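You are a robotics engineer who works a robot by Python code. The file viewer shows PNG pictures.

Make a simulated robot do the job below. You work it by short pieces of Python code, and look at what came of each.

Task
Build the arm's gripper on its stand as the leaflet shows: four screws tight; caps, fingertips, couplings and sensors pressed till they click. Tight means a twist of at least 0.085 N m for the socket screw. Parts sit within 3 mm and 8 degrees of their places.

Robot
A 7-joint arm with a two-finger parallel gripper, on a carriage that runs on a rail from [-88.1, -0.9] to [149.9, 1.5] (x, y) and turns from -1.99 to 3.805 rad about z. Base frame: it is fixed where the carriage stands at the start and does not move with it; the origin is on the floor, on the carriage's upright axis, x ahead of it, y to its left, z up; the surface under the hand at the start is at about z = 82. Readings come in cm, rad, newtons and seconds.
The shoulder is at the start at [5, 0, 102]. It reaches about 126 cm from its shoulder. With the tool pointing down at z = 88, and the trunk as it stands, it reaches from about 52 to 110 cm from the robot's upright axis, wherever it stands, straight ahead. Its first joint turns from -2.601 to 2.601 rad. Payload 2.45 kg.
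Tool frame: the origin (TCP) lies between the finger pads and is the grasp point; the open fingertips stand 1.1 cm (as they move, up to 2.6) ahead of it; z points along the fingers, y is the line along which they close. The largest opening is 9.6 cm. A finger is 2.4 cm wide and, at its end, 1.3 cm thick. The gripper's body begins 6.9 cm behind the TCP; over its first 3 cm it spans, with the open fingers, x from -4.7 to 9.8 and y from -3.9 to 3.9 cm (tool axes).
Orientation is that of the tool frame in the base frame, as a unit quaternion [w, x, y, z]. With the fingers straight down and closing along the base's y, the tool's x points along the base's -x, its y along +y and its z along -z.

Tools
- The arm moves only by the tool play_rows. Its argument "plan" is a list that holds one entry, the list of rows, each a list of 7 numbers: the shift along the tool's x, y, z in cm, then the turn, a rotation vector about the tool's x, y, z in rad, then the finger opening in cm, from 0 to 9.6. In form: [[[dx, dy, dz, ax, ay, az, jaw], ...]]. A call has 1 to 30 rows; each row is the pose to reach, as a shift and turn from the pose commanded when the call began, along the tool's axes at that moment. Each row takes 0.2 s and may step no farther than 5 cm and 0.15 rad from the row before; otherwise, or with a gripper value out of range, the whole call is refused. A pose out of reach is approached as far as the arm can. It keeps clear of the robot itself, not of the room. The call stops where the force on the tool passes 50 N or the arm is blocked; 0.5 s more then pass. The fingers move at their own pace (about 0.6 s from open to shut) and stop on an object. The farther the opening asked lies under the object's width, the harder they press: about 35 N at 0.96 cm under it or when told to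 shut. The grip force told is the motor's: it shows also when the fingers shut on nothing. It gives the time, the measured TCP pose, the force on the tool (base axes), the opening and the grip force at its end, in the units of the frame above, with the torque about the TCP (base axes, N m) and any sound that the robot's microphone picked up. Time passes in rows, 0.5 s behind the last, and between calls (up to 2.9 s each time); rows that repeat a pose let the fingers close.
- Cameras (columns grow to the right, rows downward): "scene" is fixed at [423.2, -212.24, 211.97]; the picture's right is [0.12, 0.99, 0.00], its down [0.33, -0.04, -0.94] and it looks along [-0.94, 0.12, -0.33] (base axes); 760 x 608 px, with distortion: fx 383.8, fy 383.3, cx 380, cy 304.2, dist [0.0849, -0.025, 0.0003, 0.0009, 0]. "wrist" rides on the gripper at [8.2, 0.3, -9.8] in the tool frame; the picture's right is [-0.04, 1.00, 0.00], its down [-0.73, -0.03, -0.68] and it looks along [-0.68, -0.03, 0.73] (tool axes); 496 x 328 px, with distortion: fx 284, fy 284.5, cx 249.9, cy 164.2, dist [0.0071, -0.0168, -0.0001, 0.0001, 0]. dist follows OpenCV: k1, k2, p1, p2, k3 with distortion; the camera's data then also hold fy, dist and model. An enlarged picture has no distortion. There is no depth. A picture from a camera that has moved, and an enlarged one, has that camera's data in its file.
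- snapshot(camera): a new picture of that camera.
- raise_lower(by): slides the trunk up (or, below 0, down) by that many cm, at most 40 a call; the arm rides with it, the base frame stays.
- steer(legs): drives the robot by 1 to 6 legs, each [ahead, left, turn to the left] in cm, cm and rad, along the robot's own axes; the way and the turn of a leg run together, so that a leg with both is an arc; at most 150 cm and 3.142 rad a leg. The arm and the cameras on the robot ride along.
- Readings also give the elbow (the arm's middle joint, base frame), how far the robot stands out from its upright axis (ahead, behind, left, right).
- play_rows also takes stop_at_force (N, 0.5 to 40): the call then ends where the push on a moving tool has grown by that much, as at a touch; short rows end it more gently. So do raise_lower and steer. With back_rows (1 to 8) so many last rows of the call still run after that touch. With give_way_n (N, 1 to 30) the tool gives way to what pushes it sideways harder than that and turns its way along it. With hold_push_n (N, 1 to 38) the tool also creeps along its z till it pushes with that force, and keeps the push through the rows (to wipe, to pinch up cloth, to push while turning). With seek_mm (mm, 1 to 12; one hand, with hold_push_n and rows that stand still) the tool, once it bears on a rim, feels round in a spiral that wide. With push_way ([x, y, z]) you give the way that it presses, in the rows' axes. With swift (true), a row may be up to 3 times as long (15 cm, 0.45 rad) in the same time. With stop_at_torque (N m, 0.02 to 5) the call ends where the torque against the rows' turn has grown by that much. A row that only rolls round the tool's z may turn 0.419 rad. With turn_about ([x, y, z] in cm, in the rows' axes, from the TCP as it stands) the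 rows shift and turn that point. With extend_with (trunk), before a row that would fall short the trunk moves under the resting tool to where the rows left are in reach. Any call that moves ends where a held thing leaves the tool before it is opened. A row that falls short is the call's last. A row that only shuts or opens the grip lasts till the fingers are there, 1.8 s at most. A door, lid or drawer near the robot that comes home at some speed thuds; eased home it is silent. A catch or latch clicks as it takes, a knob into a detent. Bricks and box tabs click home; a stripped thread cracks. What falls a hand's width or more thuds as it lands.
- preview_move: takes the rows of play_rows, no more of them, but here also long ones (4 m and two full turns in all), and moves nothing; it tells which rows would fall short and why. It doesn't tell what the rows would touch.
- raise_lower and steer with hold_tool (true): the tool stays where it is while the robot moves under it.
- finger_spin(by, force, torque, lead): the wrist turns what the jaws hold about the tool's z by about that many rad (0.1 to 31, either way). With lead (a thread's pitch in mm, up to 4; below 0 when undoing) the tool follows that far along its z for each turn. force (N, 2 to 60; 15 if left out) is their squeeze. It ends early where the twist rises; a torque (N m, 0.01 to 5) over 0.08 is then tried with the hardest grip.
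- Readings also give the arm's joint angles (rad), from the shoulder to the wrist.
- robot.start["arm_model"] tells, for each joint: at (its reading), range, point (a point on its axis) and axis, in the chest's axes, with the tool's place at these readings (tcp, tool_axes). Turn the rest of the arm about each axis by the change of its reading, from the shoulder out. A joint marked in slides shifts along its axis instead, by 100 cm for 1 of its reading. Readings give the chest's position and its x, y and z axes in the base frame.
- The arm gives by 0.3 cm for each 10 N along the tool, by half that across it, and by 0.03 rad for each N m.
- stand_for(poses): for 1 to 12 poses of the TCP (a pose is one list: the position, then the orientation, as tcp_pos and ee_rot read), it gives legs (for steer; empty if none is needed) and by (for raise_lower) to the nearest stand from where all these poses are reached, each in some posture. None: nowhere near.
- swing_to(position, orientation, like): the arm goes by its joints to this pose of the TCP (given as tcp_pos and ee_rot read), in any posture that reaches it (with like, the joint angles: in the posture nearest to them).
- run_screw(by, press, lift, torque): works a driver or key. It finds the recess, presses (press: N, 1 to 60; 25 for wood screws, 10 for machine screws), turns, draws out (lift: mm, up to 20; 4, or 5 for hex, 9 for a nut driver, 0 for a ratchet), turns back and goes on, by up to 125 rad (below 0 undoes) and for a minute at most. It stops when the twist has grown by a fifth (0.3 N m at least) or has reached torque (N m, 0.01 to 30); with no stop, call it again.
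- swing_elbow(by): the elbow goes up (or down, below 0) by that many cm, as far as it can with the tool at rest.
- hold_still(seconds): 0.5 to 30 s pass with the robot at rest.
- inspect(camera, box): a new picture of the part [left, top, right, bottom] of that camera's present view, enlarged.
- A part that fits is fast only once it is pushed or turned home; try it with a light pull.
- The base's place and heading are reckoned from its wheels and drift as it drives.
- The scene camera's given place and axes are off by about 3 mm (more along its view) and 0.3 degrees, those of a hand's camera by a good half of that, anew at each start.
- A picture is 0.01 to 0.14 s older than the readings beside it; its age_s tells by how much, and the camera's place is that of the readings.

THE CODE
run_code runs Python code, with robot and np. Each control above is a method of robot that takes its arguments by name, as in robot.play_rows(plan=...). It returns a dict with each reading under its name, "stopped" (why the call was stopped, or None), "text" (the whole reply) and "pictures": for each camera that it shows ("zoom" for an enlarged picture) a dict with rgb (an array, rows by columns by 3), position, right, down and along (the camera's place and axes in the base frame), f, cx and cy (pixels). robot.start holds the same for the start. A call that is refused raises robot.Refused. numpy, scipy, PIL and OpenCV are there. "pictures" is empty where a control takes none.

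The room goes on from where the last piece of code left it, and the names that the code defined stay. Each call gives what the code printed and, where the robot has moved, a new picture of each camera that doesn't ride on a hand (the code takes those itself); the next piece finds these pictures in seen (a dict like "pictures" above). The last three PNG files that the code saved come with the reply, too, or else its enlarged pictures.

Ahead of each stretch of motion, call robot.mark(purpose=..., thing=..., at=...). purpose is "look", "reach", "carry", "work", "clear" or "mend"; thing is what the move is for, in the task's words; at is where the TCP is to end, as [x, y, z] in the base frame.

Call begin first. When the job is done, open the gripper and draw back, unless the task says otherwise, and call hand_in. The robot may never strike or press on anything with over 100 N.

Request:
begin()

```text
The code runs in /workdir/runs/start0.
time_s: 0.0
tcp_pos: [10.36, 75.43, 115.6]
ee_rot: [0.0, 0.0, 1.0, 0.001]
force: [0.1, 0.5, -0.4]
wrist_torque: [-0.01, -0.01, 0.02]
gripper_width: 9.6
grip_force: 0.0
joint angles: [-1.499, 2.009, 0.209, 0.164, 0.0, -2.009, 1.499]
elbow: [9.64, 66.03, 133.09]
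trunk travel left (down, up): [-52.5, 18.5]
robot x, y, heading: [0.05, 0.01, -0.006]
stands out: [171.0, 109.2, 82.3, 21.9]
chest position: [0.02, -0.03, 101.94]
chest axes: [[1.0, 0.0, 0.0], [0.0, 1.0, 0.0], [0.0, 0.0, 1.0]]
at 0 s; pictures: scene
```

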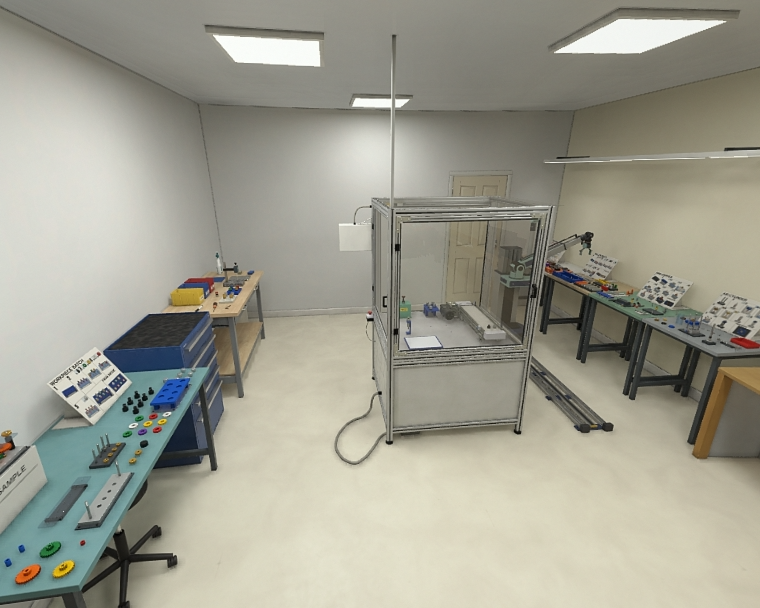

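```python
import json
from PIL import Image
s=robot.start
print(s.keys())
for k,v in s.items():
    if k not in('pictures',): print(k, v)
def save(p,name): Image.fromarray(np.asarray(p['rgb']).astype('uint8')).save(name)
r=robot.snapshot(camera='wrist'); print(r['text']); p=r['pictures']['wrist']; print({k:v for k,v in p.items() if k!='rgb'}); save(p,'w0.png')
r=robot.inspect(camera='scene',box=[520,220,760,380]); p=r['pictures']['zoom']; print({k:v for k,v in p.items() if k!='rgb'}, p['rgb'].shape); save(p,'z0.png')
```

```text
dict_keys(['stopped', 'text', 'time_s', 'tcp_pos', 'ee_rot', 'force', 'wrist_torque', 'gripper_width', 'grip_force', 'joint angles', 'elbow', 'trunk travel left (down, up)', 'robot x, y, heading', 'stands out', 'chest position', 'chest axes', 'pictures', 'arm_model'])
stopped None
text time_s: 0.0
tcp_pos: [10.36, 75.43, 115.6]
ee_rot: [0.0, 0.0, 1.0, 0.001]
force: [0.1, 0.5, -0.4]
wrist_torque: [-0.01, -0.01, 0.02]
gripper_width: 9.6
grip_force: 0.0
joint angles: [-1.499, 2.009, 0.209, 0.164, 0.0, -2.009, 1.499]
elbow: [9.64, 66.03, 133.09]
trunk travel left (down, up): [-52.5, 18.5]
robot x, y, heading: [0.05, 0.01, -0.006]
stands out: [171.0, 109.2, 82.3, 21.9]
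chest position: [0.02, -0.03, 101.94]
chest axes: [[1.0, 0.0, 0.0], [0.0, 1.0, 0.0], [0.0, 0.0, 1.0]]
time_s 0.0
tcp_pos [10.36, 75.43, 115.6]
ee_rot [0.0, 0.0, 1.0, 0.001]
force [0.1, 0.5, -0.4]
wrist_torque [-0.01, -0.01, 0.02]
gripper_width 9.6
grip_force 0.0
joint angles [-1.499, 2.009, 0.209, 0.164, 0.0, -2.009, 1.499]
elbow [9.64, 66.03, 133.09]
trunk travel left (down, up) [-52.5, 18.5]
robot x, y, heading [0.05, 0.01, -0.006]
stands out [171.0, 109.2, 82.3, 21.9]
chest position [0.02, -0.03, 101.94]
chest axes [[1.0, 0.0, 0.0], [0.0, 1.0, 0.0], [0.0, 0.0, 1.0]]
arm_model {'at': [-1.49941, 2.00818, 0.20979, 0.16458, 0.0, -2.00818, 1.49941], 'range': [[-2.56563, 2.56563], [0.66323, 2.40855], [0.0, 0.29671], [0.0, 0.29671], [-2.86234, 2.86234], [-2.00713, 2.00713], [-3.00197, 3.00197]], 'point': [[5.0, 0.0, -13.0], [5.0, 0.0, 0.0], [8.55, 49.68, 23.29], [9.74, 66.36, 31.11], [9.74, 66.36, 31.11], [10.38, 75.39, 35.35], [10.38, 75.39, 28.85]], 'axis': [[0.0, 0.0, -1.0], [0.9975, -0.0712, 0.0], [0.0645, 0.9035, 0.4236], [0.0645, 0.9035, 0.4236], [0.0645, 0.9035, 0.4236], [0.9975, -0.0713, 0.0001], [0.0001, 0.0001, -1.0]], 'slides': [False, False, True, True, False, False, False], 'tcp': [10.39, 75.39, 13.69], 'tool_axes': [[-1.0, -0.0001, -0.0001], [-0.0001, 1.0, 0.0001], [0.0001, 0.0001, -1.0]]}
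taken
{'position': array([  2.25,  75.67, 125.52]), 'right': array([3.970e-02, 9.992e-01, 5.000e-04]), 'down': array([ 0.7334, -0.0294,  0.6791]), 'along': array([ 0.6786, -0.0266, -0.734 ]), 'f': 284.0, 'cx': 249.9, 'cy': 164.2, 'fy': 284.5, 'dist': array([ 0.0071, -0.0168, -0.0001,  0.0001,  0.    ]), 'model': 'radial', 'age_s': 0.051}
{'position': array([ 423.2 , -212.24,  211.97]), 'right': array([0.1242, 0.9923, 0.    ]), 'down': array([ 0.3316, -0.0415, -0.9425]), 'along': array([-0.9352,  0.117 , -0.3341]), 'f': 1317.5, 'cx': -473.5, 'cy': 317.6, 'age_s': 0.101} (607, 760, 3)
at 0 s; pictures: w0.png, z0.png
```

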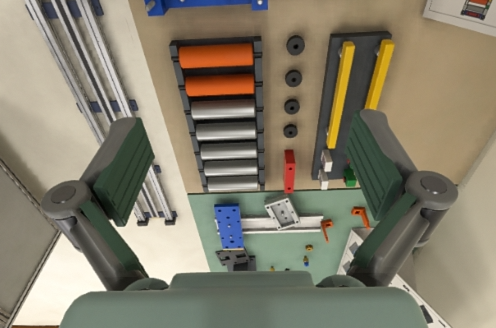

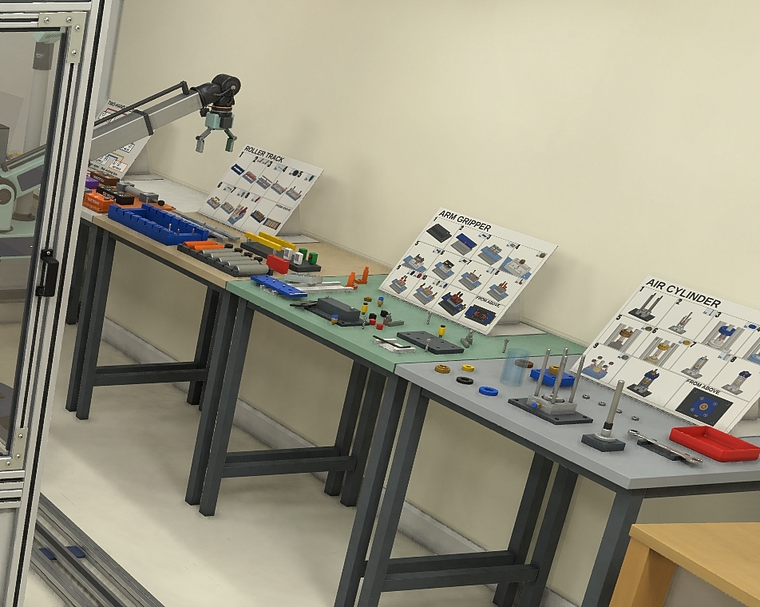

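```python
r=robot.inspect(camera='scene',box=[635,268,700,320]); p=r['pictures']['zoom']; save(p,'z0.png')
r=robot.inspect(camera='scene',box=[588,280,688,345]); p=r['pictures']['zoom']; save(p,'z1.png'); ZS=p
print({k:v for k,v in p.items() if k!='rgb'}, p['rgb'].shape)
r=robot.inspect(camera='wrist',box=[160,170,420,328]); p=r['pictures']['zoom']; save(p,'z2.png')
print({k:v for k,v in p.items() if k!='rgb'}, p['rgb'].shape)
```

```text
{'position': array([ 423.2 , -212.24,  211.97]), 'right': array([0.1242, 0.9923, 0.    ]), 'down': array([ 0.3316, -0.0415, -0.9425]), 'along': array([-0.9352,  0.117 , -0.3341]), 'f': 3169.4, 'cx': -1677.1, 'cy': 236.6, 'age_s': 0.101} (607, 760, 3)
{'position': array([  2.25,  75.67, 125.52]), 'right': array([3.970e-02, 9.992e-01, 5.000e-04]), 'down': array([ 0.7334, -0.0294,  0.6791]), 'along': array([ 0.6786, -0.0266, -0.734 ]), 'f': 540.7, 'cx': 171.0, 'cy': 5.6, 'age_s': 0.051} (324, 496, 3)
at 0 s; pictures: z0.png, z1.png, z2.png
```

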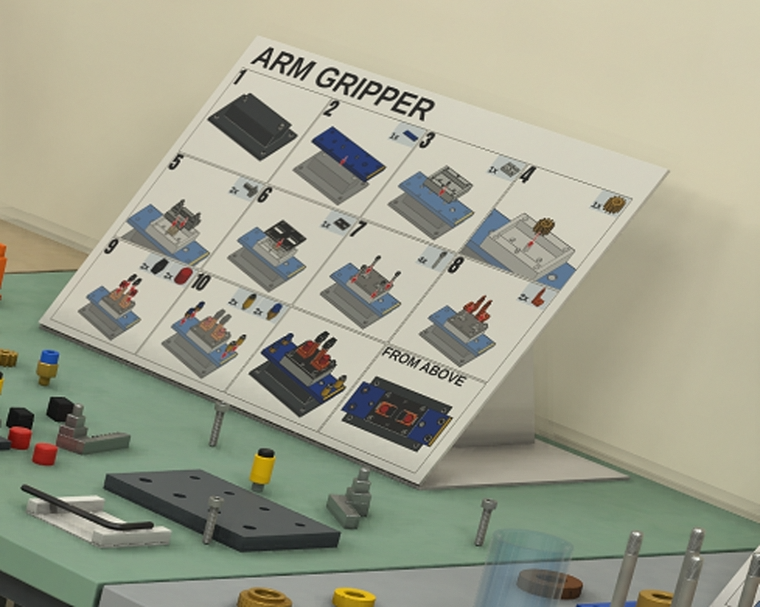

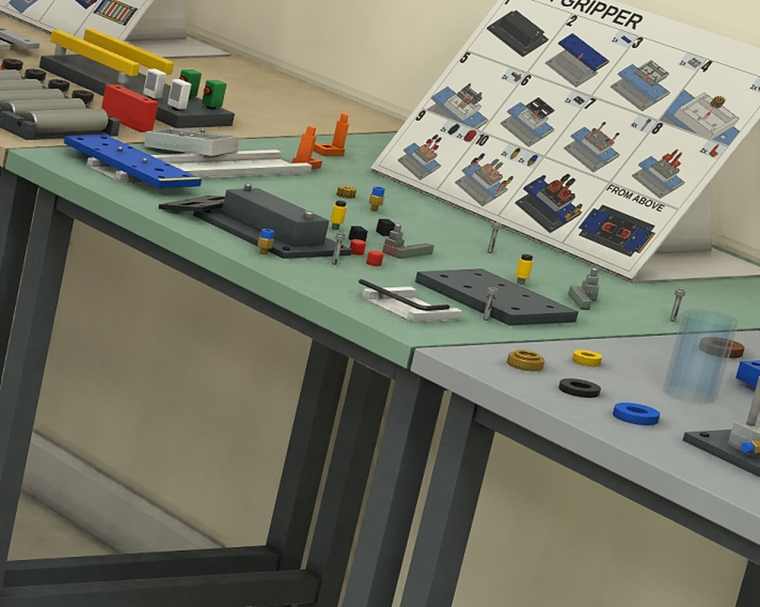

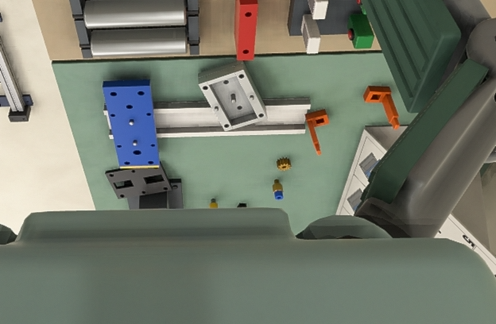

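```python
import cv2
from scipy.spatial.transform import Rotation as Rot
np.set_printoptions(precision=3,suppress=True,linewidth=150)
def ray(p,u,v):
    fx=p['f']; fy=p.get('fy',fx)
    if 'dist' in p and p['dist'] is not None:
        K=np.array([[fx,0,p['cx']],[0,fy,p['cy']],[0,0,1.]])
        x,y=cv2.undistortPoints(np.array([[[u,v]]],float),K,np.array(p['dist'],float))[0,0]
    else: x,y=(u-p['cx'])/fx,(v-p['cy'])/fy
    d=x*np.array(p['right'])+y*np.array(p['down'])+np.array(p['along'])
    return np.array(p['position'],float),d/np.linalg.norm(d)
def onz(p,u,v,z):
    o,d=ray(p,u,v); return o+d*(z-o[2])/d[2]
def proj(p,X):
    X=np.atleast_2d(np.array(X,float))-np.array(p['position'])
    c=np.stack([X@np.array(p['right']),X@np.array(p['down']),X@np.array(p['along'])],1)
    x,y=c[:,0]/c[:,2],c[:,1]/c[:,2]
    if 'dist' in p and p['dist'] is not None:
        k1,k2,p1,p2,k3=p['dist']; r2=x*x+y*y; k=1+k1*r2+k2*r2**2+k3*r2**3
        x,y=x*k+2*p1*x*y+p2*(r2+2*x*x),y*k+p1*(r2+2*y*y)+2*p2*x*y
    return np.stack([p['f']*x+p['cx'],p.get('fy',p['f'])*y+p['cy']],1)
def tri(obs):
    A=np.zeros((3,3));b=np.zeros(3);rs=[]
    for p,u,v in obs:
        o,d=ray(p,u,v);M=np.eye(3)-np.outer(d,d);A+=M;b+=M@o;rs.append((o,M))
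    X=np.linalg.solve(A,b); return X,[round(float(np.linalg.norm(M@(X-o))),3) for o,M in rs]
ZW0=p
for n,(u,v) in dict(tabFL=(8,150),tabFR=(412,350),blue=(130,172),hous=(190,165),stand=(275,235),cover=(190,212),tip1=(305,166),tip2=(332,153),gear=(346,196),c1=(376,210),c2=(266,253),s1=(338,228),s2=(524,282),key=(410,310),plate=(495,300),sc1=(335,264),sc2=(491,253),sc3=(486,319),sc4=(674,321),rack1=(405,254),rack2=(585,303),leafL=(371,171),leafR=(632,279)).items():
    print(n,onz(ZS,u,v,82))
print(onz(ZW0,52,62,82),onz(ZW0,284,165,82),onz(ZW0,132,130,84))
print(tri([(ZS,346,192),(ZW0,284,164)]))
```

```text
tabFL [53.023 59.933 82.   ]
tabFR [125.867  59.693  82.   ]
blue [63.637 69.925 82.   ]
hous [61.917 79.646 82.   ]
stand [88.61  71.445 82.   ]
cover [79.325 66.918 82.   ]
tip1 [64.174 94.309 82.   ]
tip2 [ 59.559 101.766  82.   ]
gear [76.036 90.839 82.   ]
c1 [81.519 90.64  82.   ]
c2 [94.48  65.794 82.   ]
s1 [87.19  80.994 82.   ]
s2 [107.551  88.957  82.   ]
key [114.373  68.744  82.   ]
plate [112.613  80.959  82.   ]
sc1 [99.086 71.286 82.   ]
sc2 [97.861 92.804 82.   ]
sc3 [118.099  75.228  82.   ]
sc4 [121.345  96.04   82.   ]
rack1 [96.895 82.217 82.   ]
rack2 [114.806  90.555  82.   ]
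leafL [ 67.156 101.37   82.   ]
leafR [108.207 102.423  82.   ]
[51.222 59.294 82.   ] [75.893 89.822 82.   ] [62.933 68.093 84.   ]
(array([76.055, 90.201, 82.222]), [0.55, 0.55])
at 0 s; pictures: none, as the robot has not moved
```

```python
print(tri([(ZS,326,150),(ZW0,374,95)]), tri([(ZS,343,115),(ZW0,396,126)]), tri([(ZS,311,129),(ZW0,319,153)]))
print(onz(ZW0,378,95,83),onz(ZW0,316,117,83))
q=[0,0,1,0]
print(robot.stand_for(poses=[[60,101,86]+q,[121.5,96,86]+q,[90,62,86]+q,[63,68,86]+q,[60,101,96]+q,[121.5,96,96]+q]))
r=robot.inspect(camera='scene',box=[480,215,620,445]); save(r['pictures']['zoom'],'z0.png')
r=robot.inspect(camera='wrist',box=[200,185,290,275]); save(r['pictures']['zoom'],'z1.png')
r=robot.inspect(camera='wrist',box=[260,190,380,275]); save(r['pictures']['zoom'],'z2.png')
```

```text
(array([ 59.722, 100.185,  82.182]), [0.536, 0.536]) (array([ 59.751, 101.55 ,  86.978]), [0.515, 0.515]) (array([65.121, 92.805, 87.137]), [0.451, 0.451])
[58.01  99.688 83.   ] [62.409 92.515 83.   ]
{'stopped': None, 'text': 'legs: [[83.25, 0.85, 0.0], [0.0, 0.0, 1.571]]\nby: 10.0', 'legs': [[83.25, 0.85, 0.0], [0.0, 0.0, 1.571]], 'by': 10.0, 'pictures': {}}
at 0 s; pictures: scene, z0.png, z1.png, z2.png
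```

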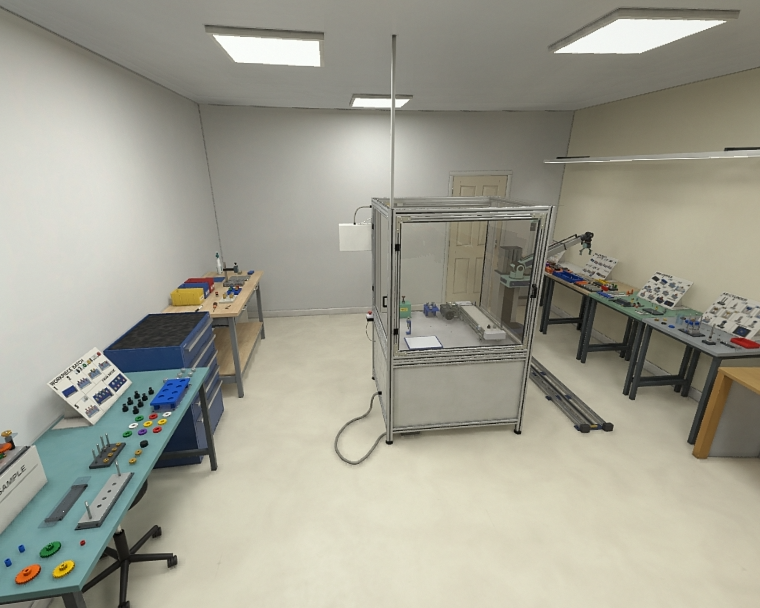

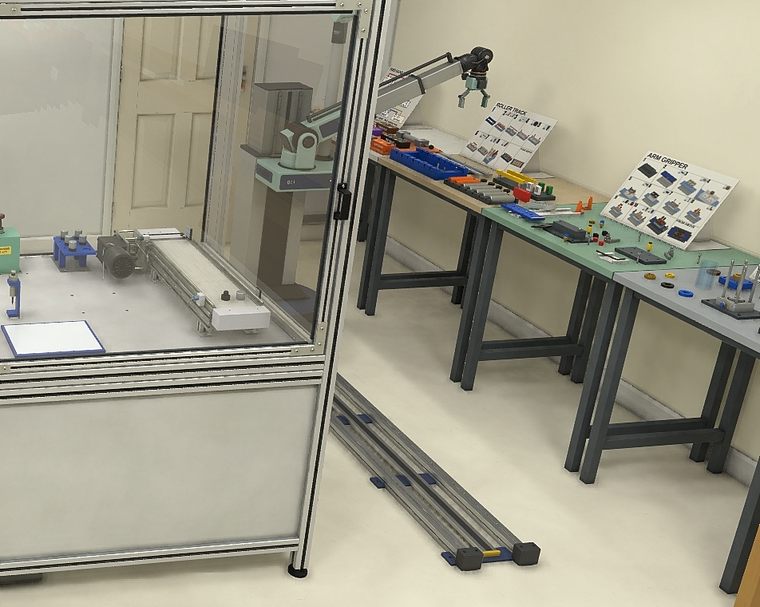

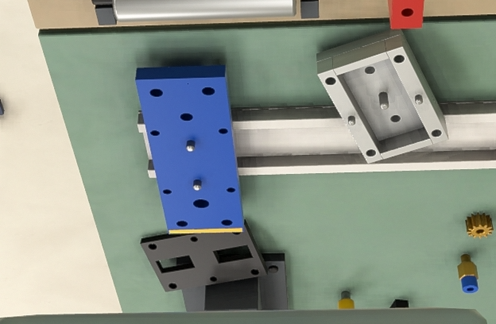

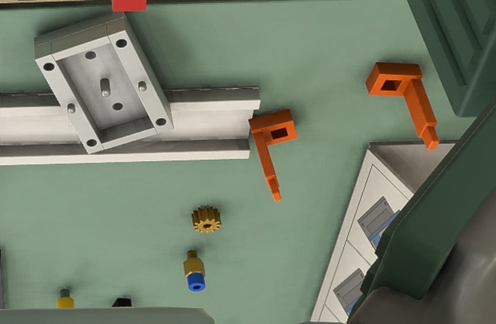

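```python
def show(r,keys=('time_s','tcp_pos','ee_rot','force','wrist_torque','gripper_width','grip_force')):
    print(r['text'])
robot.mark(purpose='reach',thing="the bench with the arm gripper's parts",at=[93.6,76.3,115.6])
r=robot.steer(legs=[[83.25,0.85,0.0]]); show(r)
r=robot.steer(legs=[[0,0,1.571]],hold_tool=True); show(r)
LAST=r
r=robot.snapshot(camera='wrist'); W1=r['pictures']['wrist']; save(W1,'w0.png')
```

```text
time_s: 4.6
tcp_pos: [94.1, 76.37, 115.69]
ee_rot: [0.0, -0.002, 1.0, 0.0]
force: [0.4, 0.8, 1.2]
wrist_torque: [0.02, -0.02, 0.0]
gripper_width: 9.6
grip_force: 0.1
joint angles: [-1.499, 2.009, 0.209, 0.164, 0.0, -2.009, 1.499]
elbow: [93.66, 67.26, 133.35]
trunk travel left (down, up): [-52.5, 18.5]
robot x, y, heading: [84.12, 1.04, 0.003]
stands out: [86.9, 193.2, 82.3, 21.9]
chest position: [84.1, 0.94, 101.92]
chest axes: [[1.0, 0.0056, -0.0001], [-0.0056, 1.0, 0.0], [0.0001, 0.0, 1.0]]
time_s: 9.2
tcp_pos: [93.96, 76.39, 115.61]
ee_rot: [0.0, -0.003, 1.0, 0.006]
force: [0.7, -0.1, -0.1]
wrist_torque: [-0.02, 0.01, 0.01]
gripper_width: 9.6
grip_force: 0.0
joint angles: [-1.0, 2.019, 0.195, 0.155, 0.0, -2.009, 1.489]
elbow: [93.07, 67.3, 133.16]
trunk travel left (down, up): [-52.5, 18.5]
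robot x, y, heading: [83.95, 0.9, 0.498]
stands out: [82.5, 176.6, 100.8, 51.3]
chest position: [84.11, 0.94, 101.92]
chest axes: [[0.8798, 0.4753, 0.0], [-0.4753, 0.8798, 0.0], [0.0001, 0.0, 1.0]]
cut short: leg 1
at 9 s; pictures: scene, w0.png
```

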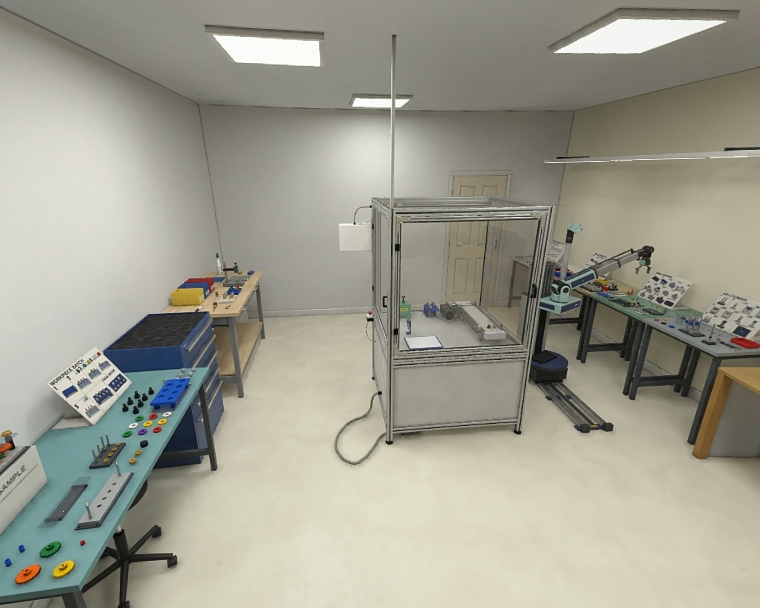

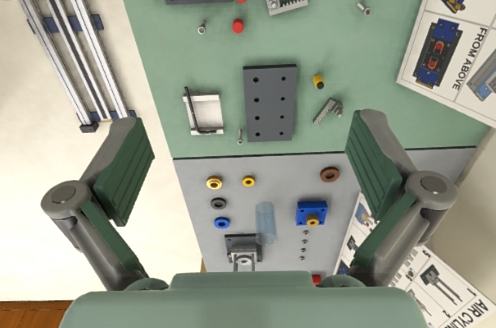

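```python
PICS={}
def zoom(box,name=None,cam='wrist',tag=None):
    r=robot.inspect(camera=cam,box=[int(round(b)) for b in box]); p=r['pictures']['zoom']
    if name: save(p,name)
    if tag: PICS[tag]=p
    return p
PICS['w1']=W1
zoom([170,50,290,150],'z0.png',tag='a0')
zoom([180,0,390,130],'z1.png',tag='a1')
zoom([395,0,496,110],'z2.png',tag='a2')
print(PICS['a0']['rgb'].shape,PICS['a0']['f'])
```

```text
(324, 496, 3) 923.3
at 9 s; pictures: z0.png, z1.png, z2.png
```

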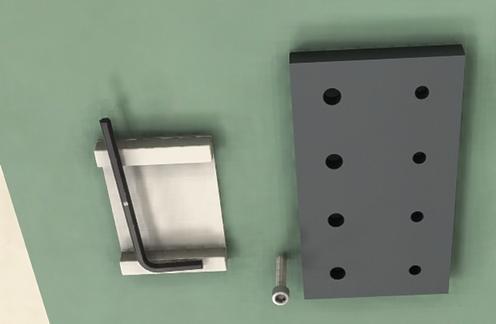

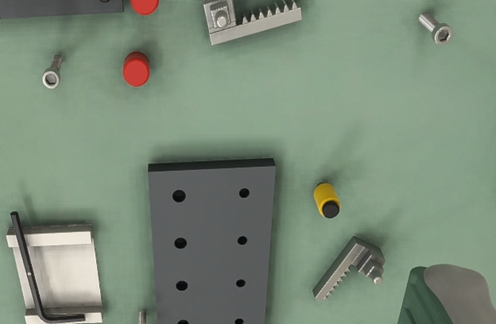

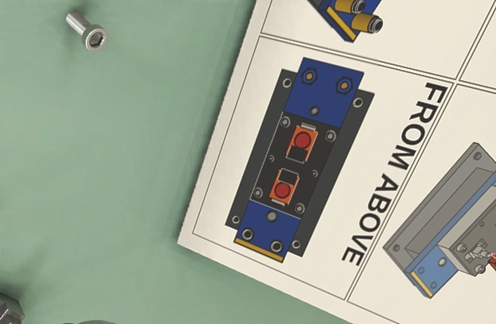

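```python
def q2R(q): return Rot.from_quat([q[1],q[2],q[3],q[0]])
def R2q(R): x=R.as_quat(); return [x[3],x[0],x[1],x[2]]
R_DOWN=q2R([0,0,1,0])
def RD(yaw_deg,pitch_deg=0):
    # yaw: direction (deg from base +x) in which the wrist camera looks; pitch>0 leans fingers that way
    return Rot.from_euler('z',yaw_deg,degrees=True)*Rot.from_euler('y',-pitch_deg,degrees=True)*R_DOWN
ST={}
LOG=[]
def upd(r,cmd=None):
    ST['r']=r; ST['p']=np.array(r['tcp_pos'],float); ST['R']=q2R(r['ee_rot']); ST['w']=r['gripper_width']
    if cmd is None: ST['cp'],ST['cR']=ST['p'].copy(),ST['R']
    else: ST['cp'],ST['cR']=np.array(cmd[0],float),cmd[1]
    LOG.append((r['time_s'],ST['p'],ST['R'],ST['cp'],ST['cR']))
def yawof(R):
    x=-R.as_matrix()[:,0]; return np.degrees(np.arctan2(x[1],x[0]))
KNOWN=('time_s','tcp_pos','ee_rot','force','wrist_torque','gripper_width','grip_force','joint angles','elbow','trunk travel','robot x','stands out','chest')
def brief(r):
    R=q2R(r['ee_rot']); z=R.as_matrix()[:,2]
    print(f"t={r['time_s']} p={r['tcp_pos']} yaw={yawof(R):.2f} z=({z[0]:.3f},{z[1]:.3f}) F={r['force']} T={r['wrist_torque']} w={r['gripper_width']} g={r['grip_force']} q={r['joint angles']} stopped={r['stopped']}")
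    ex=[l for l in r['text'].split('\n') if not l.startswith(KNOWN)]
    if ex: print('   >>',' | '.join(ex))
def rows_of(poses):
    p0,R0=ST['cp'],ST['cR']; rows=[]
    for p,R,j in poses:
        rows.append([float(v) for v in list(R0.inv().apply(np.array(p)-p0))+list((R0.inv()*R).as_rotvec())+[j]])
    return rows
def play(poses,**kw):
    r=robot.play_rows(plan=[rows_of(poses)],**kw)
    plain=(r['stopped'] is None) and not any(k in kw for k in('hold_push_n','give_way_n','seek_mm'))
    upd(r,poses[-1][:2] if plain else None); ST['jaw']=poses[-1][2]; brief(r)
    return r
def path(wps,vmax=4.0,wmax=0.135,blend=3.0,vend=0.6,acc=1.3):
    # wps: list of (p,R,jaw); smooth, corner-rounded path sampled into rows
    P=[ST['cp']]+[np.array(w[0],float) for w in wps]; Rs=[ST['cR']]+[w[1] for w in wps]; J=[ST['jaw']]+[w[2] for w in wps]
    R0=ST['cR']; V=[np.zeros(3)]
    for R in Rs[1:]: V.append((R0.inv()*R).as_rotvec())
    k=vmax/wmax
    X=np.array([np.r_[p,v*k,j*0.6] for p,v,j in zip(P,V,J)])
    def nrm(d): return max(np.linalg.norm(d[:3]),np.linalg.norm(d[3:6]),abs(d[6]),1e-9)
    pts=[X[0]]
    for i in range(1,len(X)-1):
        a,b=X[i-1]-X[i],X[i+1]-X[i]; la,lb=nrm(a),nrm(b); bl=min(blend,la*0.5,lb*0.5)
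        A,B=X[i]+a*bl/la,X[i]+b*bl/lb
        for t in np.linspace(0,1,12): pts.append((1-t)**2*A+2*t*(1-t)*X[i]+t*t*B)
    pts.append(X[-1]); pts=np.array(pts)
    s=np.r_[0,np.cumsum([nrm(d) for d in np.diff(pts,axis=0)])]; L=s[-1]
    ss=np.linspace(0,L,400); v=np.minimum(vmax,np.minimum(np.sqrt(2*acc*ss+0.8**2),np.sqrt(2*acc*0.6*(L-ss)+vend**2)))
    t=np.r_[0,np.cumsum(np.diff(ss)/(0.5*(v[1:]+v[:-1])))]; n=max(1,int(np.ceil(t[-1])))
    sk=np.interp(np.linspace(0,t[-1],n+1)[1:],t,ss)
    out=[]
    for x in sk:
        y=np.array([np.interp(x,s,pts[:,c]) for c in range(7)])
        out.append((y[:3],R0*Rot.from_rotvec(y[3:6]/k),float(np.clip(y[6]/0.6,0,9.6))))
    return out
def go(wps,**kw):
    pk={k:kw.pop(k) for k in list(kw) if k in('vmax','wmax','blend','vend','acc')}
    ps=path(wps,**pk)
    while ps:
        r=play(ps[:30],**kw); ps=ps[30:]
        if r['stopped']: break
    return r
def snap(name=None,tag=None):
    p=robot.snapshot(camera='wrist')['pictures']['wrist']; p['tcp']=ST['p'].copy(); p['R']=ST['R']
    if name: save(p,name)
    if tag: PICS[tag]=p
    return p
robot.mark(purpose='look',thing='the leaflet',at=[88,72,124])
r=robot.raise_lower(by=12); upd(r); brief(r); ST['jaw']=9.6
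snap(tag='w2')
go([([88,72,124],RD(90,12),9.6)])
snap('w0.png','w3')
```

```text
t=11.1 p=[94.01, 76.42, 127.45] yaw=0.34 z=(-0.000,0.012) F=[-0.4, 0.2, 0.2] T=[-0.01, 0.0, -0.01] w=9.6 g=0.1 q=[-1.0, 2.021, 0.195, 0.155, 0.0, -2.009, 1.491] stopped=None
t=14.6 p=[88.09, 72.11, 124.14] yaw=90.03 z=(0.004,0.207) F=[-0.6, 0.0, -0.5] T=[-0.01, 0.02, 0.04] w=9.6 g=0.1 q=[-1.084, 2.026, 0.147, 0.11, -0.005, -1.819, 0.007] stopped=None
   >> joints allow a turn about the tool's z of: [2.967, -2.967]
at 15 s; pictures: scene, w0.png
```

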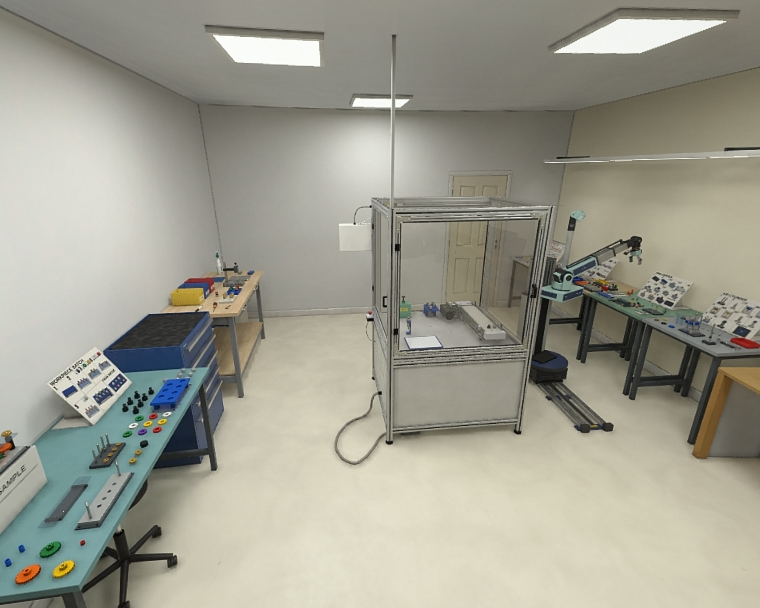

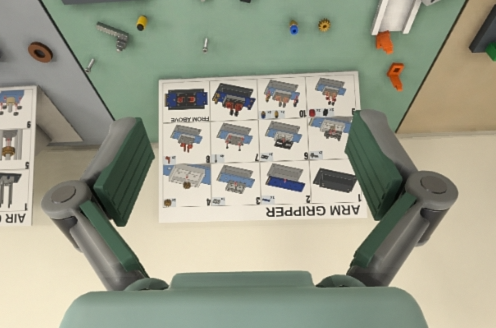

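```python
def panel(cx,cy,w=62,h=48,sc=1.5):
    p=zoom([cx-w/2,cy-h/2,cx+w/2,cy+h/2]); im=Image.fromarray(p['rgb']).rotate(180)
    return im.resize((int(im.width*sc),int(im.height*sc)),Image.LANCZOS)
def sheet(ims,name,cols=2):
    w=max(i.width for i in ims);h=max(i.height for i in ims); rows=(len(ims)+cols-1)//cols
    S=Image.new('RGB',(w*cols,h*rows))
    for k,i in enumerate(ims): S.paste(i,((k%cols)*w,(k//cols)*h))
    S.save(name)
sheet([panel(x,y) for x,y in[(335,181),(286,182),(236,183),(186,184)]],'z0.png')
sheet([panel(x,y) for x,y in[(332,136),(284,138),(235,140),(186,142)]],'z1.png')
sheet([panel(x,y) for x,y in[(330,96),(282,97),(234,98),(186,100)]],'z2.png')
```

```text
at 15 s; pictures: z0.png, z1.png, z2.png
```

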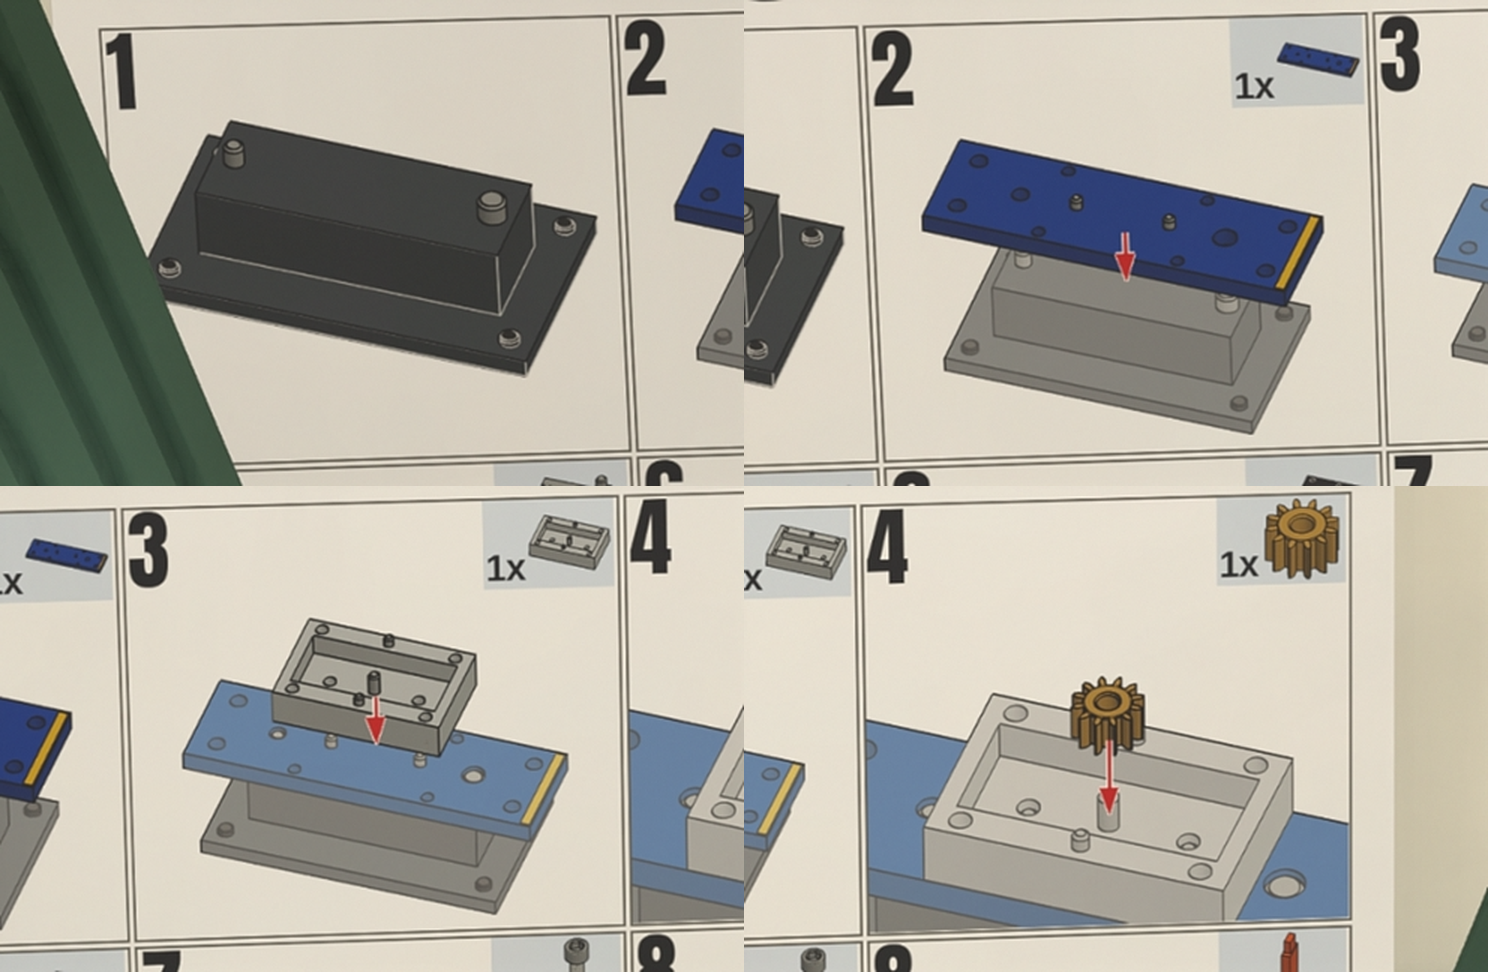

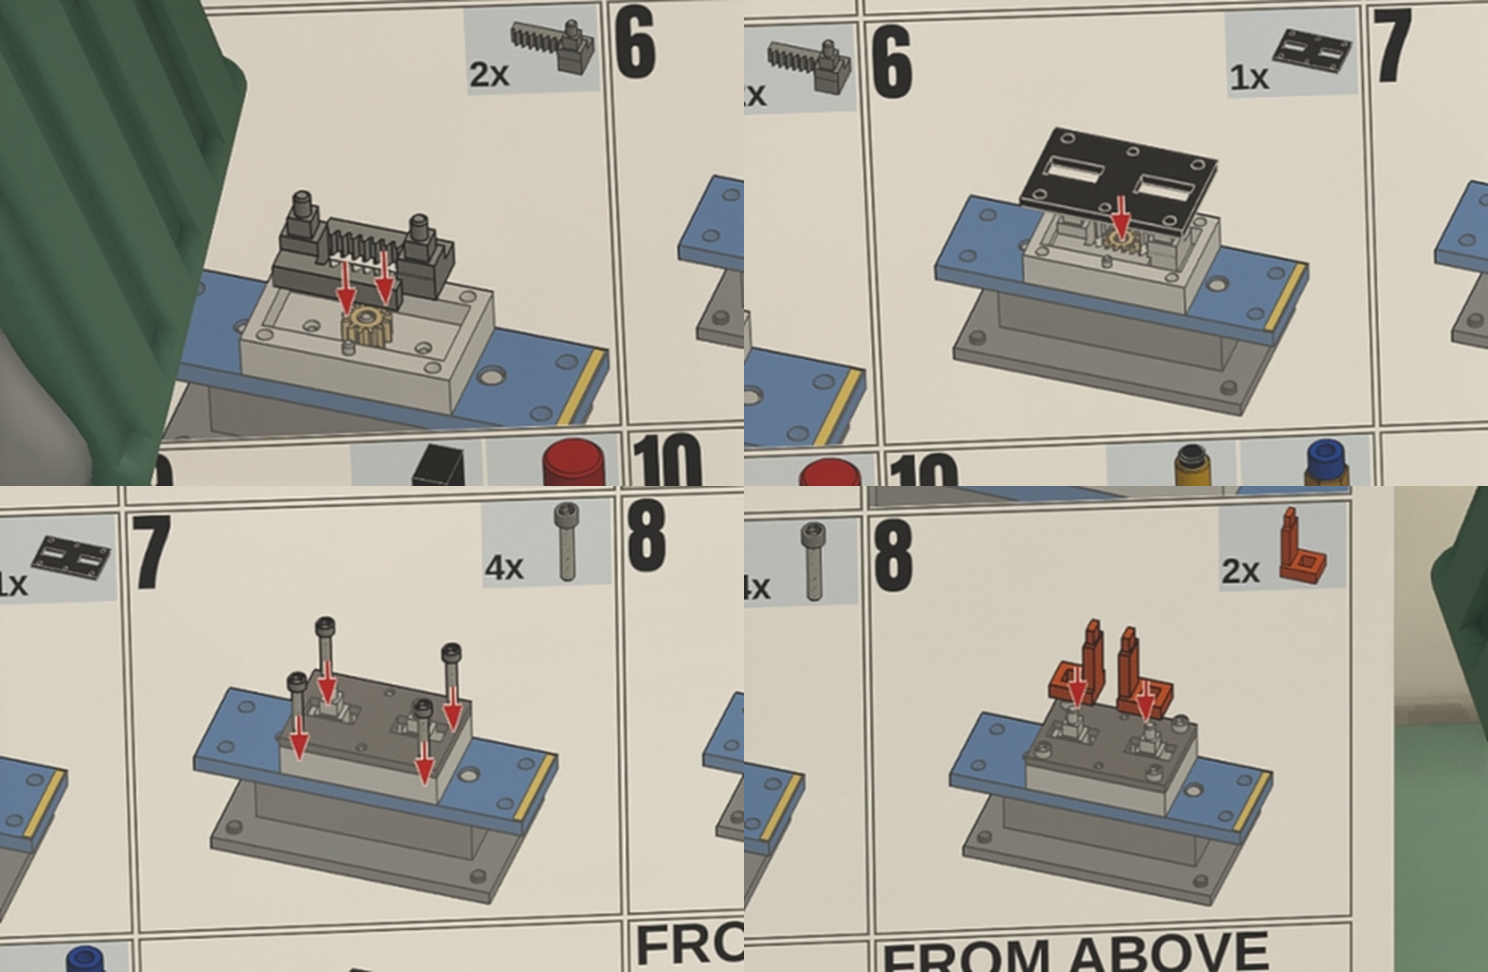

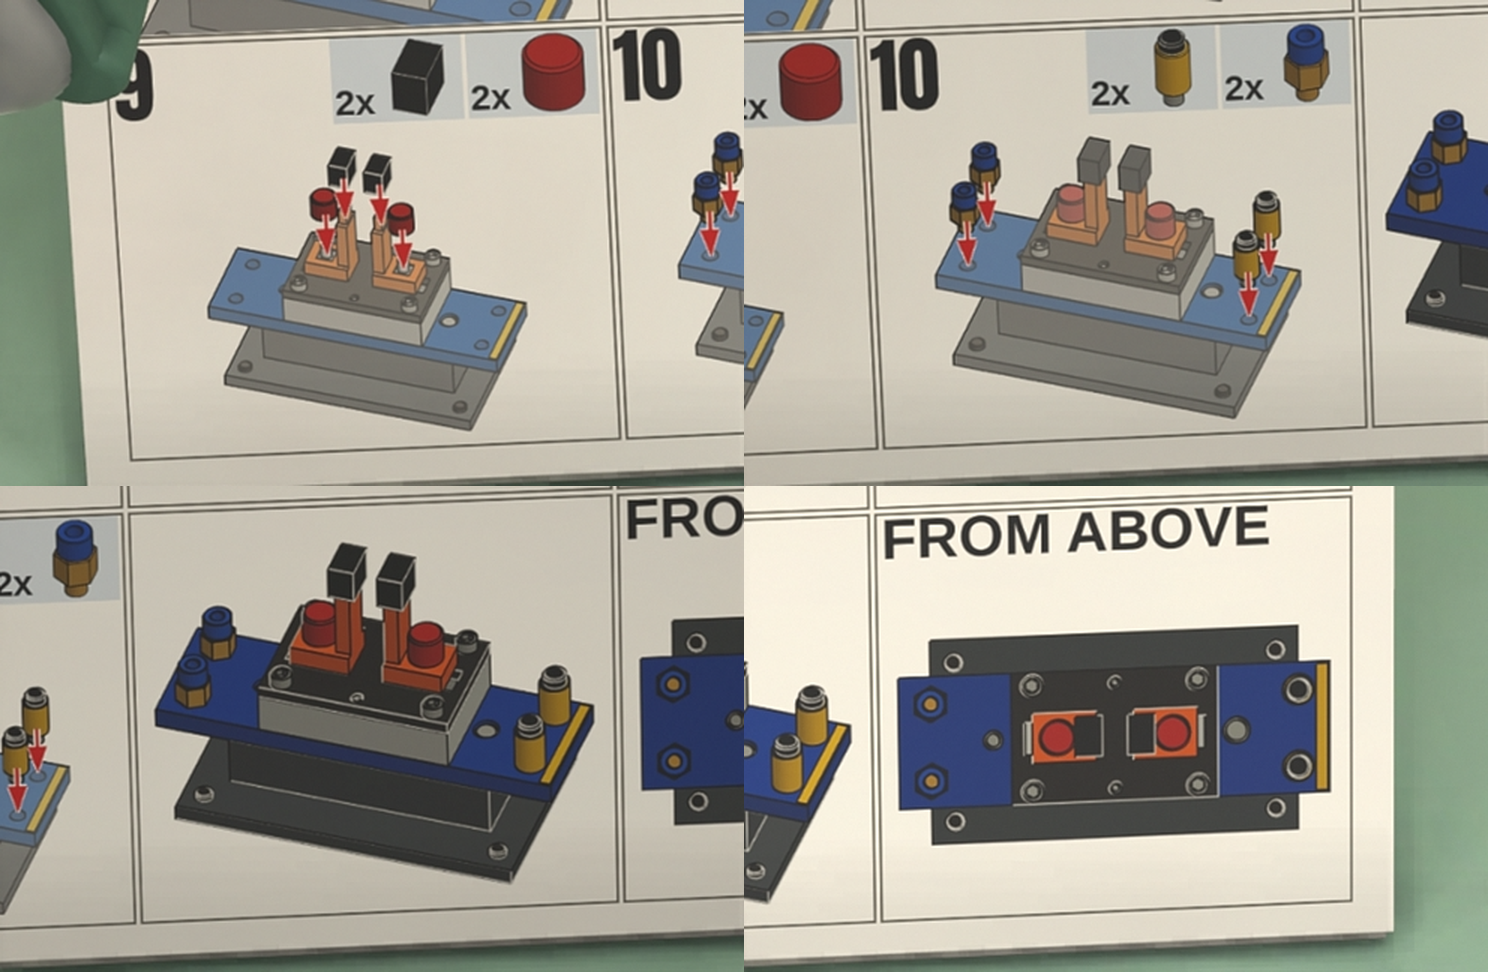

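```python
sheet([panel(331,131,30,22,2.0),panel(283,139,30,22,2.0)],'z0.png',cols=1)
sheet([panel(186,99,44,28,2.4)],'z1.png',cols=1)
sheet([panel(317,152,20,14,1.4),panel(169,160,20,14,1.4),panel(186,137,26,22,1.4),panel(330,98,26,22,1.4)],'z2.png',cols=2)
zoom([186-22,99-14,186+22,99+14],tag='above');
```

```text
at 15 s; pictures: z0.png, z1.png, z2.png
```

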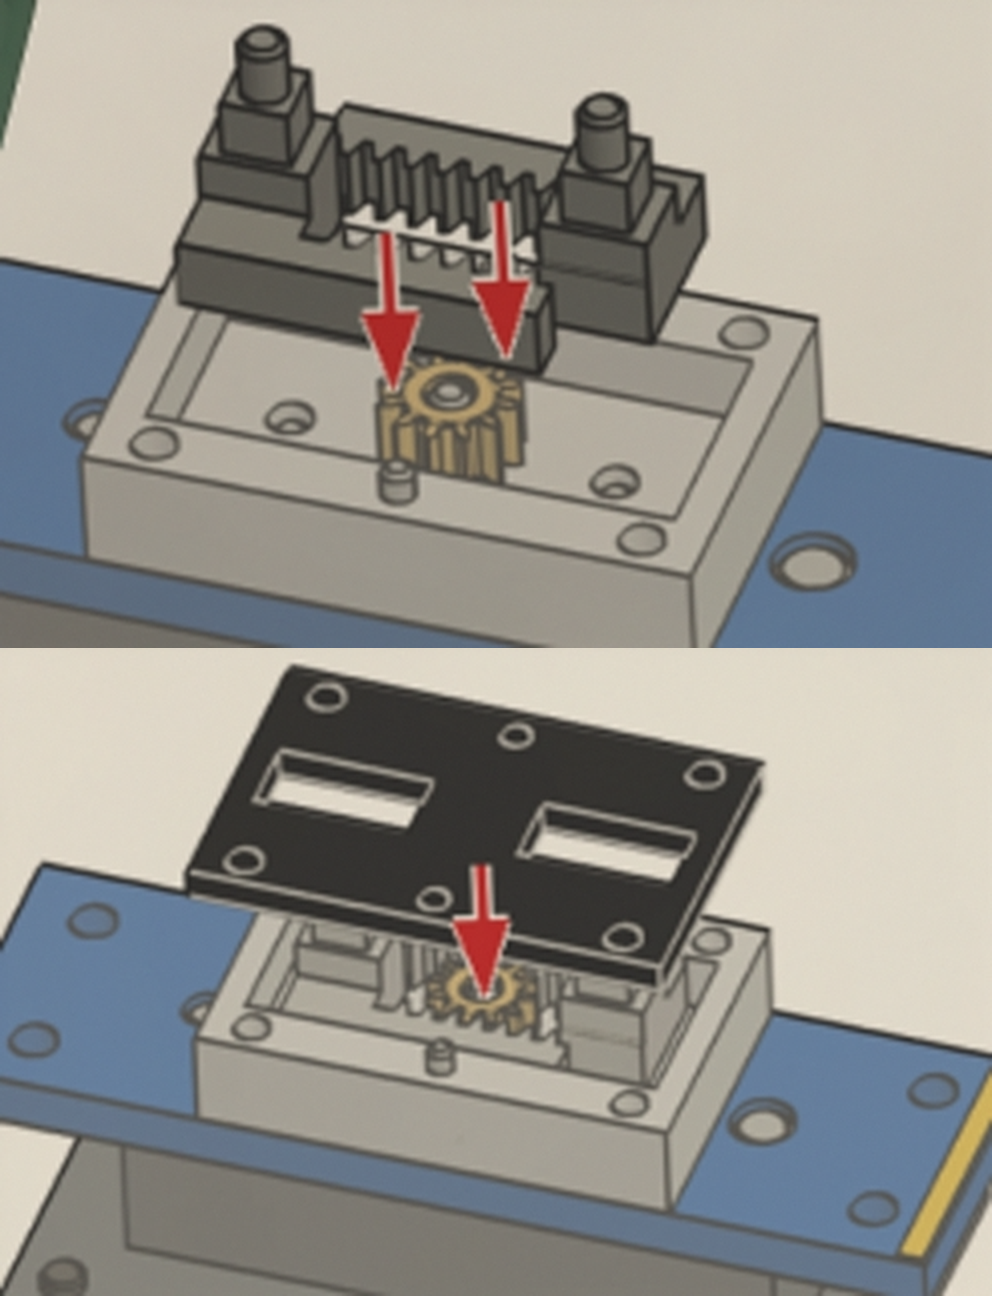

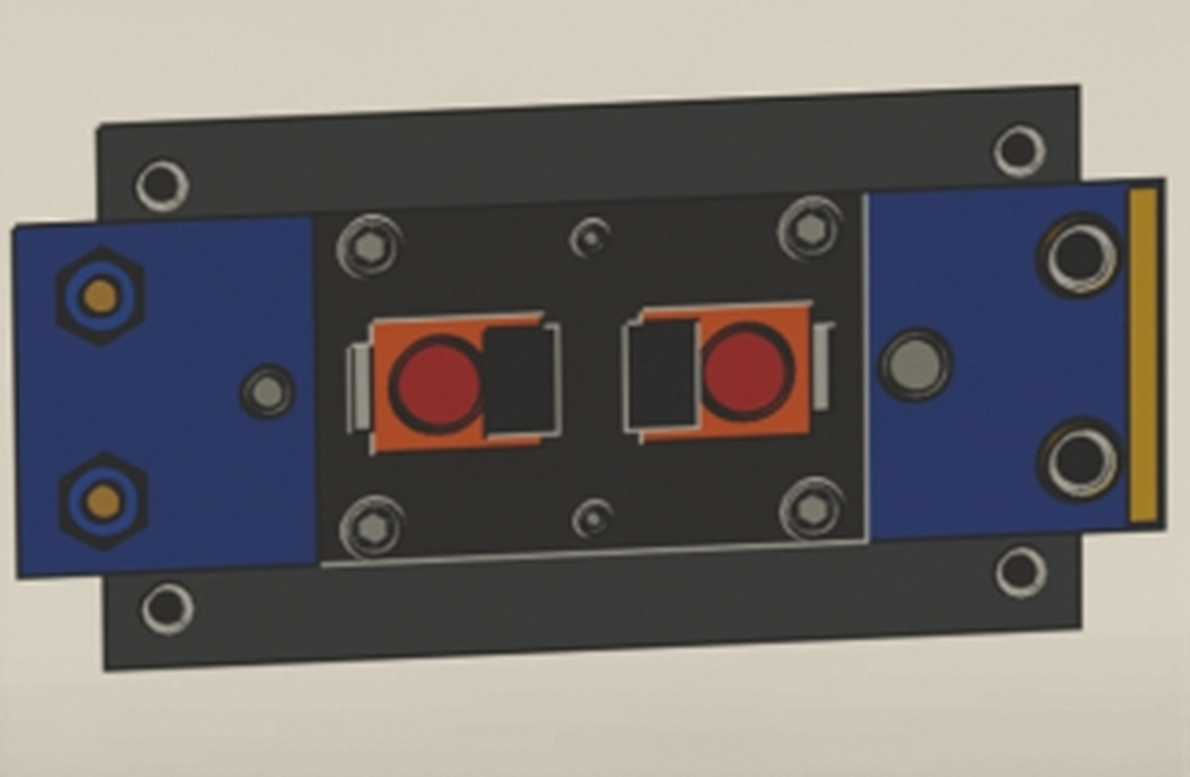

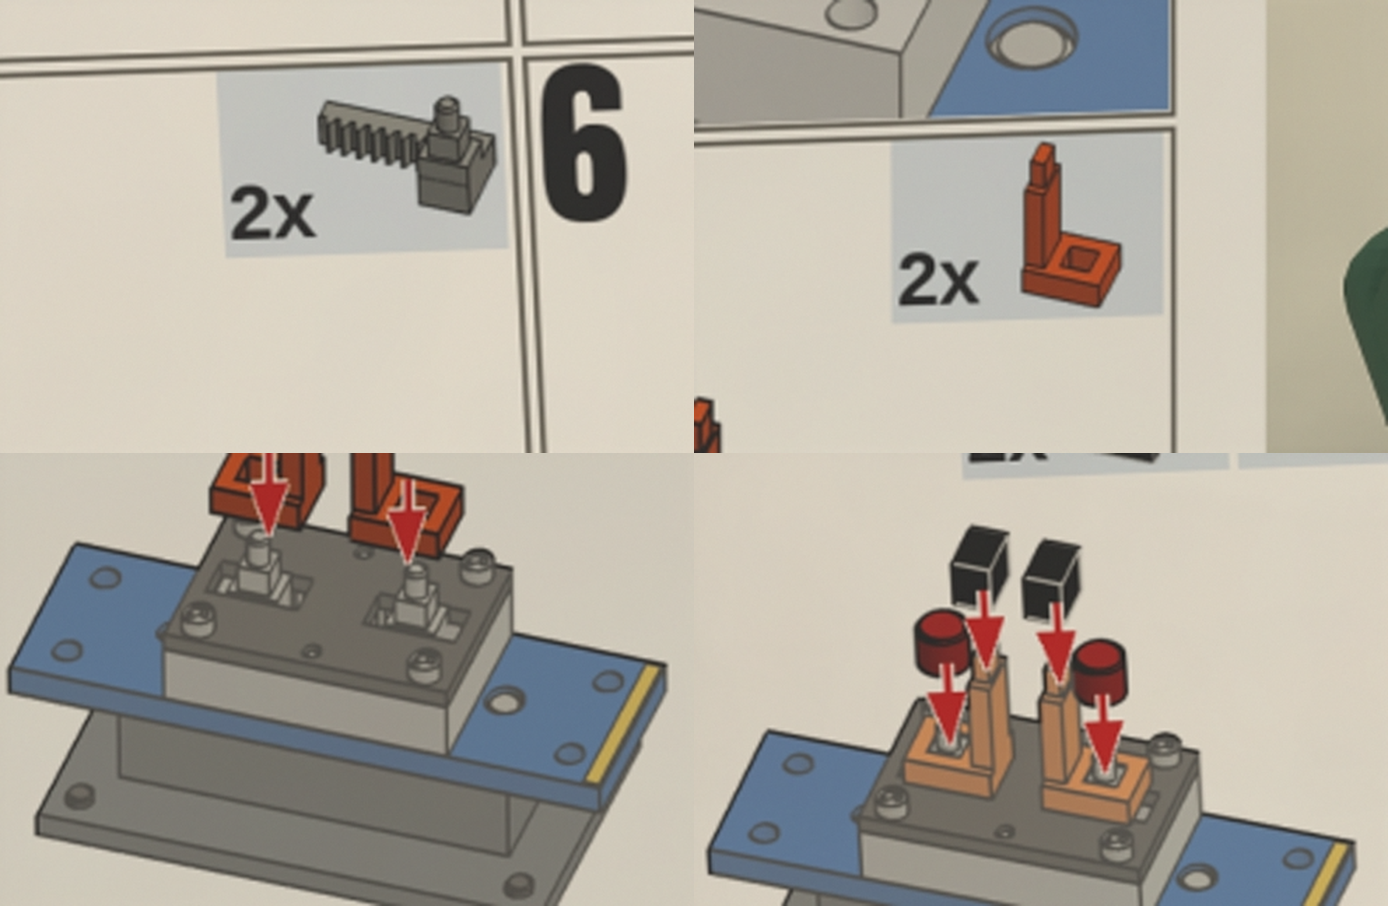

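```python
import time
def mosaic(box,tag=None,sc=6.0):
    # undistorted, sc-times enlarged picture of box (wrist px) stitched from inspect tiles
    l,t,rr,b=box; F=284*sc; tw,th=496/sc/1.12,324/sc/1.12
    nx=max(1,int(np.ceil((rr-l)/tw-1e-6))); ny=max(1,int(np.ceil((b-t)/th-1e-6)))
    W,H=int((rr-l)*sc),int((b-t)*sc); cx,cy=(249.9-l)*sc,(164.2-t)*sc
    acc=np.zeros((H,W,3),np.float32); wt=np.zeros((H,W),np.float32)
    for i in range(nx):
        for j in range(ny):
            x0=l+(rr-l)*(i+.5)/nx; y0=t+(b-t)*(j+.5)/ny
            bx=[max(0,x0-tw/2),max(0,y0-th/2),min(496,x0+tw/2),min(328,y0+th/2)]
            p=robot.inspect(camera='wrist',box=[int(round(v)) for v in bx])['pictures']['zoom']
            k=F/p['f']; M=np.array([[k,0,cx-k*p['cx']],[0,k,cy-k*p['cy']]])
            h,w=p['rgb'].shape[:2]; ww=np.minimum.outer(np.minimum(np.arange(h),np.arange(h)[::-1]),np.minimum(np.arange(w),np.arange(w)[::-1])).astype(np.float32)+0.01
            im=cv2.warpAffine(p['rgb'].astype(np.float32),M,(W,H),flags=cv2.INTER_CUBIC,borderMode=cv2.BORDER_REPLICATE); w2=cv2.warpAffine(ww,M,(W,H))
            acc+=im*w2[...,None]; wt+=w2
    out=dict(rgb=np.clip(acc/np.maximum(wt,1e-6)[...,None],0,255).astype('uint8'),position=p['position'],right=p['right'],down=p['down'],along=p['along'],f=F,cx=cx,cy=cy,tcp=ST['p'].copy(),R=ST['R'])
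    if tag: PICS[tag]=out
    return out
t0=time.time()
for bx in([100,10,174,58],[100,10,160,58],[100,10,174,40]):
    p=zoom(bx); print(p['f']/284,p['cx'],p['cy'],p['rgb'].shape, 249.9-p['cx']/p['f']*284,164.2-p['cy']/p['f']*284)
m=mosaic([75,0,250,75],'m3a'); save(m,'z0.png')
m=mosaic([270,0,445,96],'m3b'); save(m,'z1.png')
print(time.time()-t0)
print(PICS['w3']['position'],PICS['w3']['along'])
```

```text
6.6809859154929585 1002.9 1030.8 (324, 496, 3) 99.7874248972278 9.91139453989669
6.723239436619719 1054.5 1036.3 (324, 496, 3) 93.05596522467792 10.062993610558294
6.6809859154929585 1002.9 1090.8 (324, 496, 3) 99.7874248972278 0.9306840940234054
16.431516408920288
[ 87.59  61.94 132.15] [ 0.03   0.815 -0.579]
at 15 s; pictures: z0.png, z1.png
```

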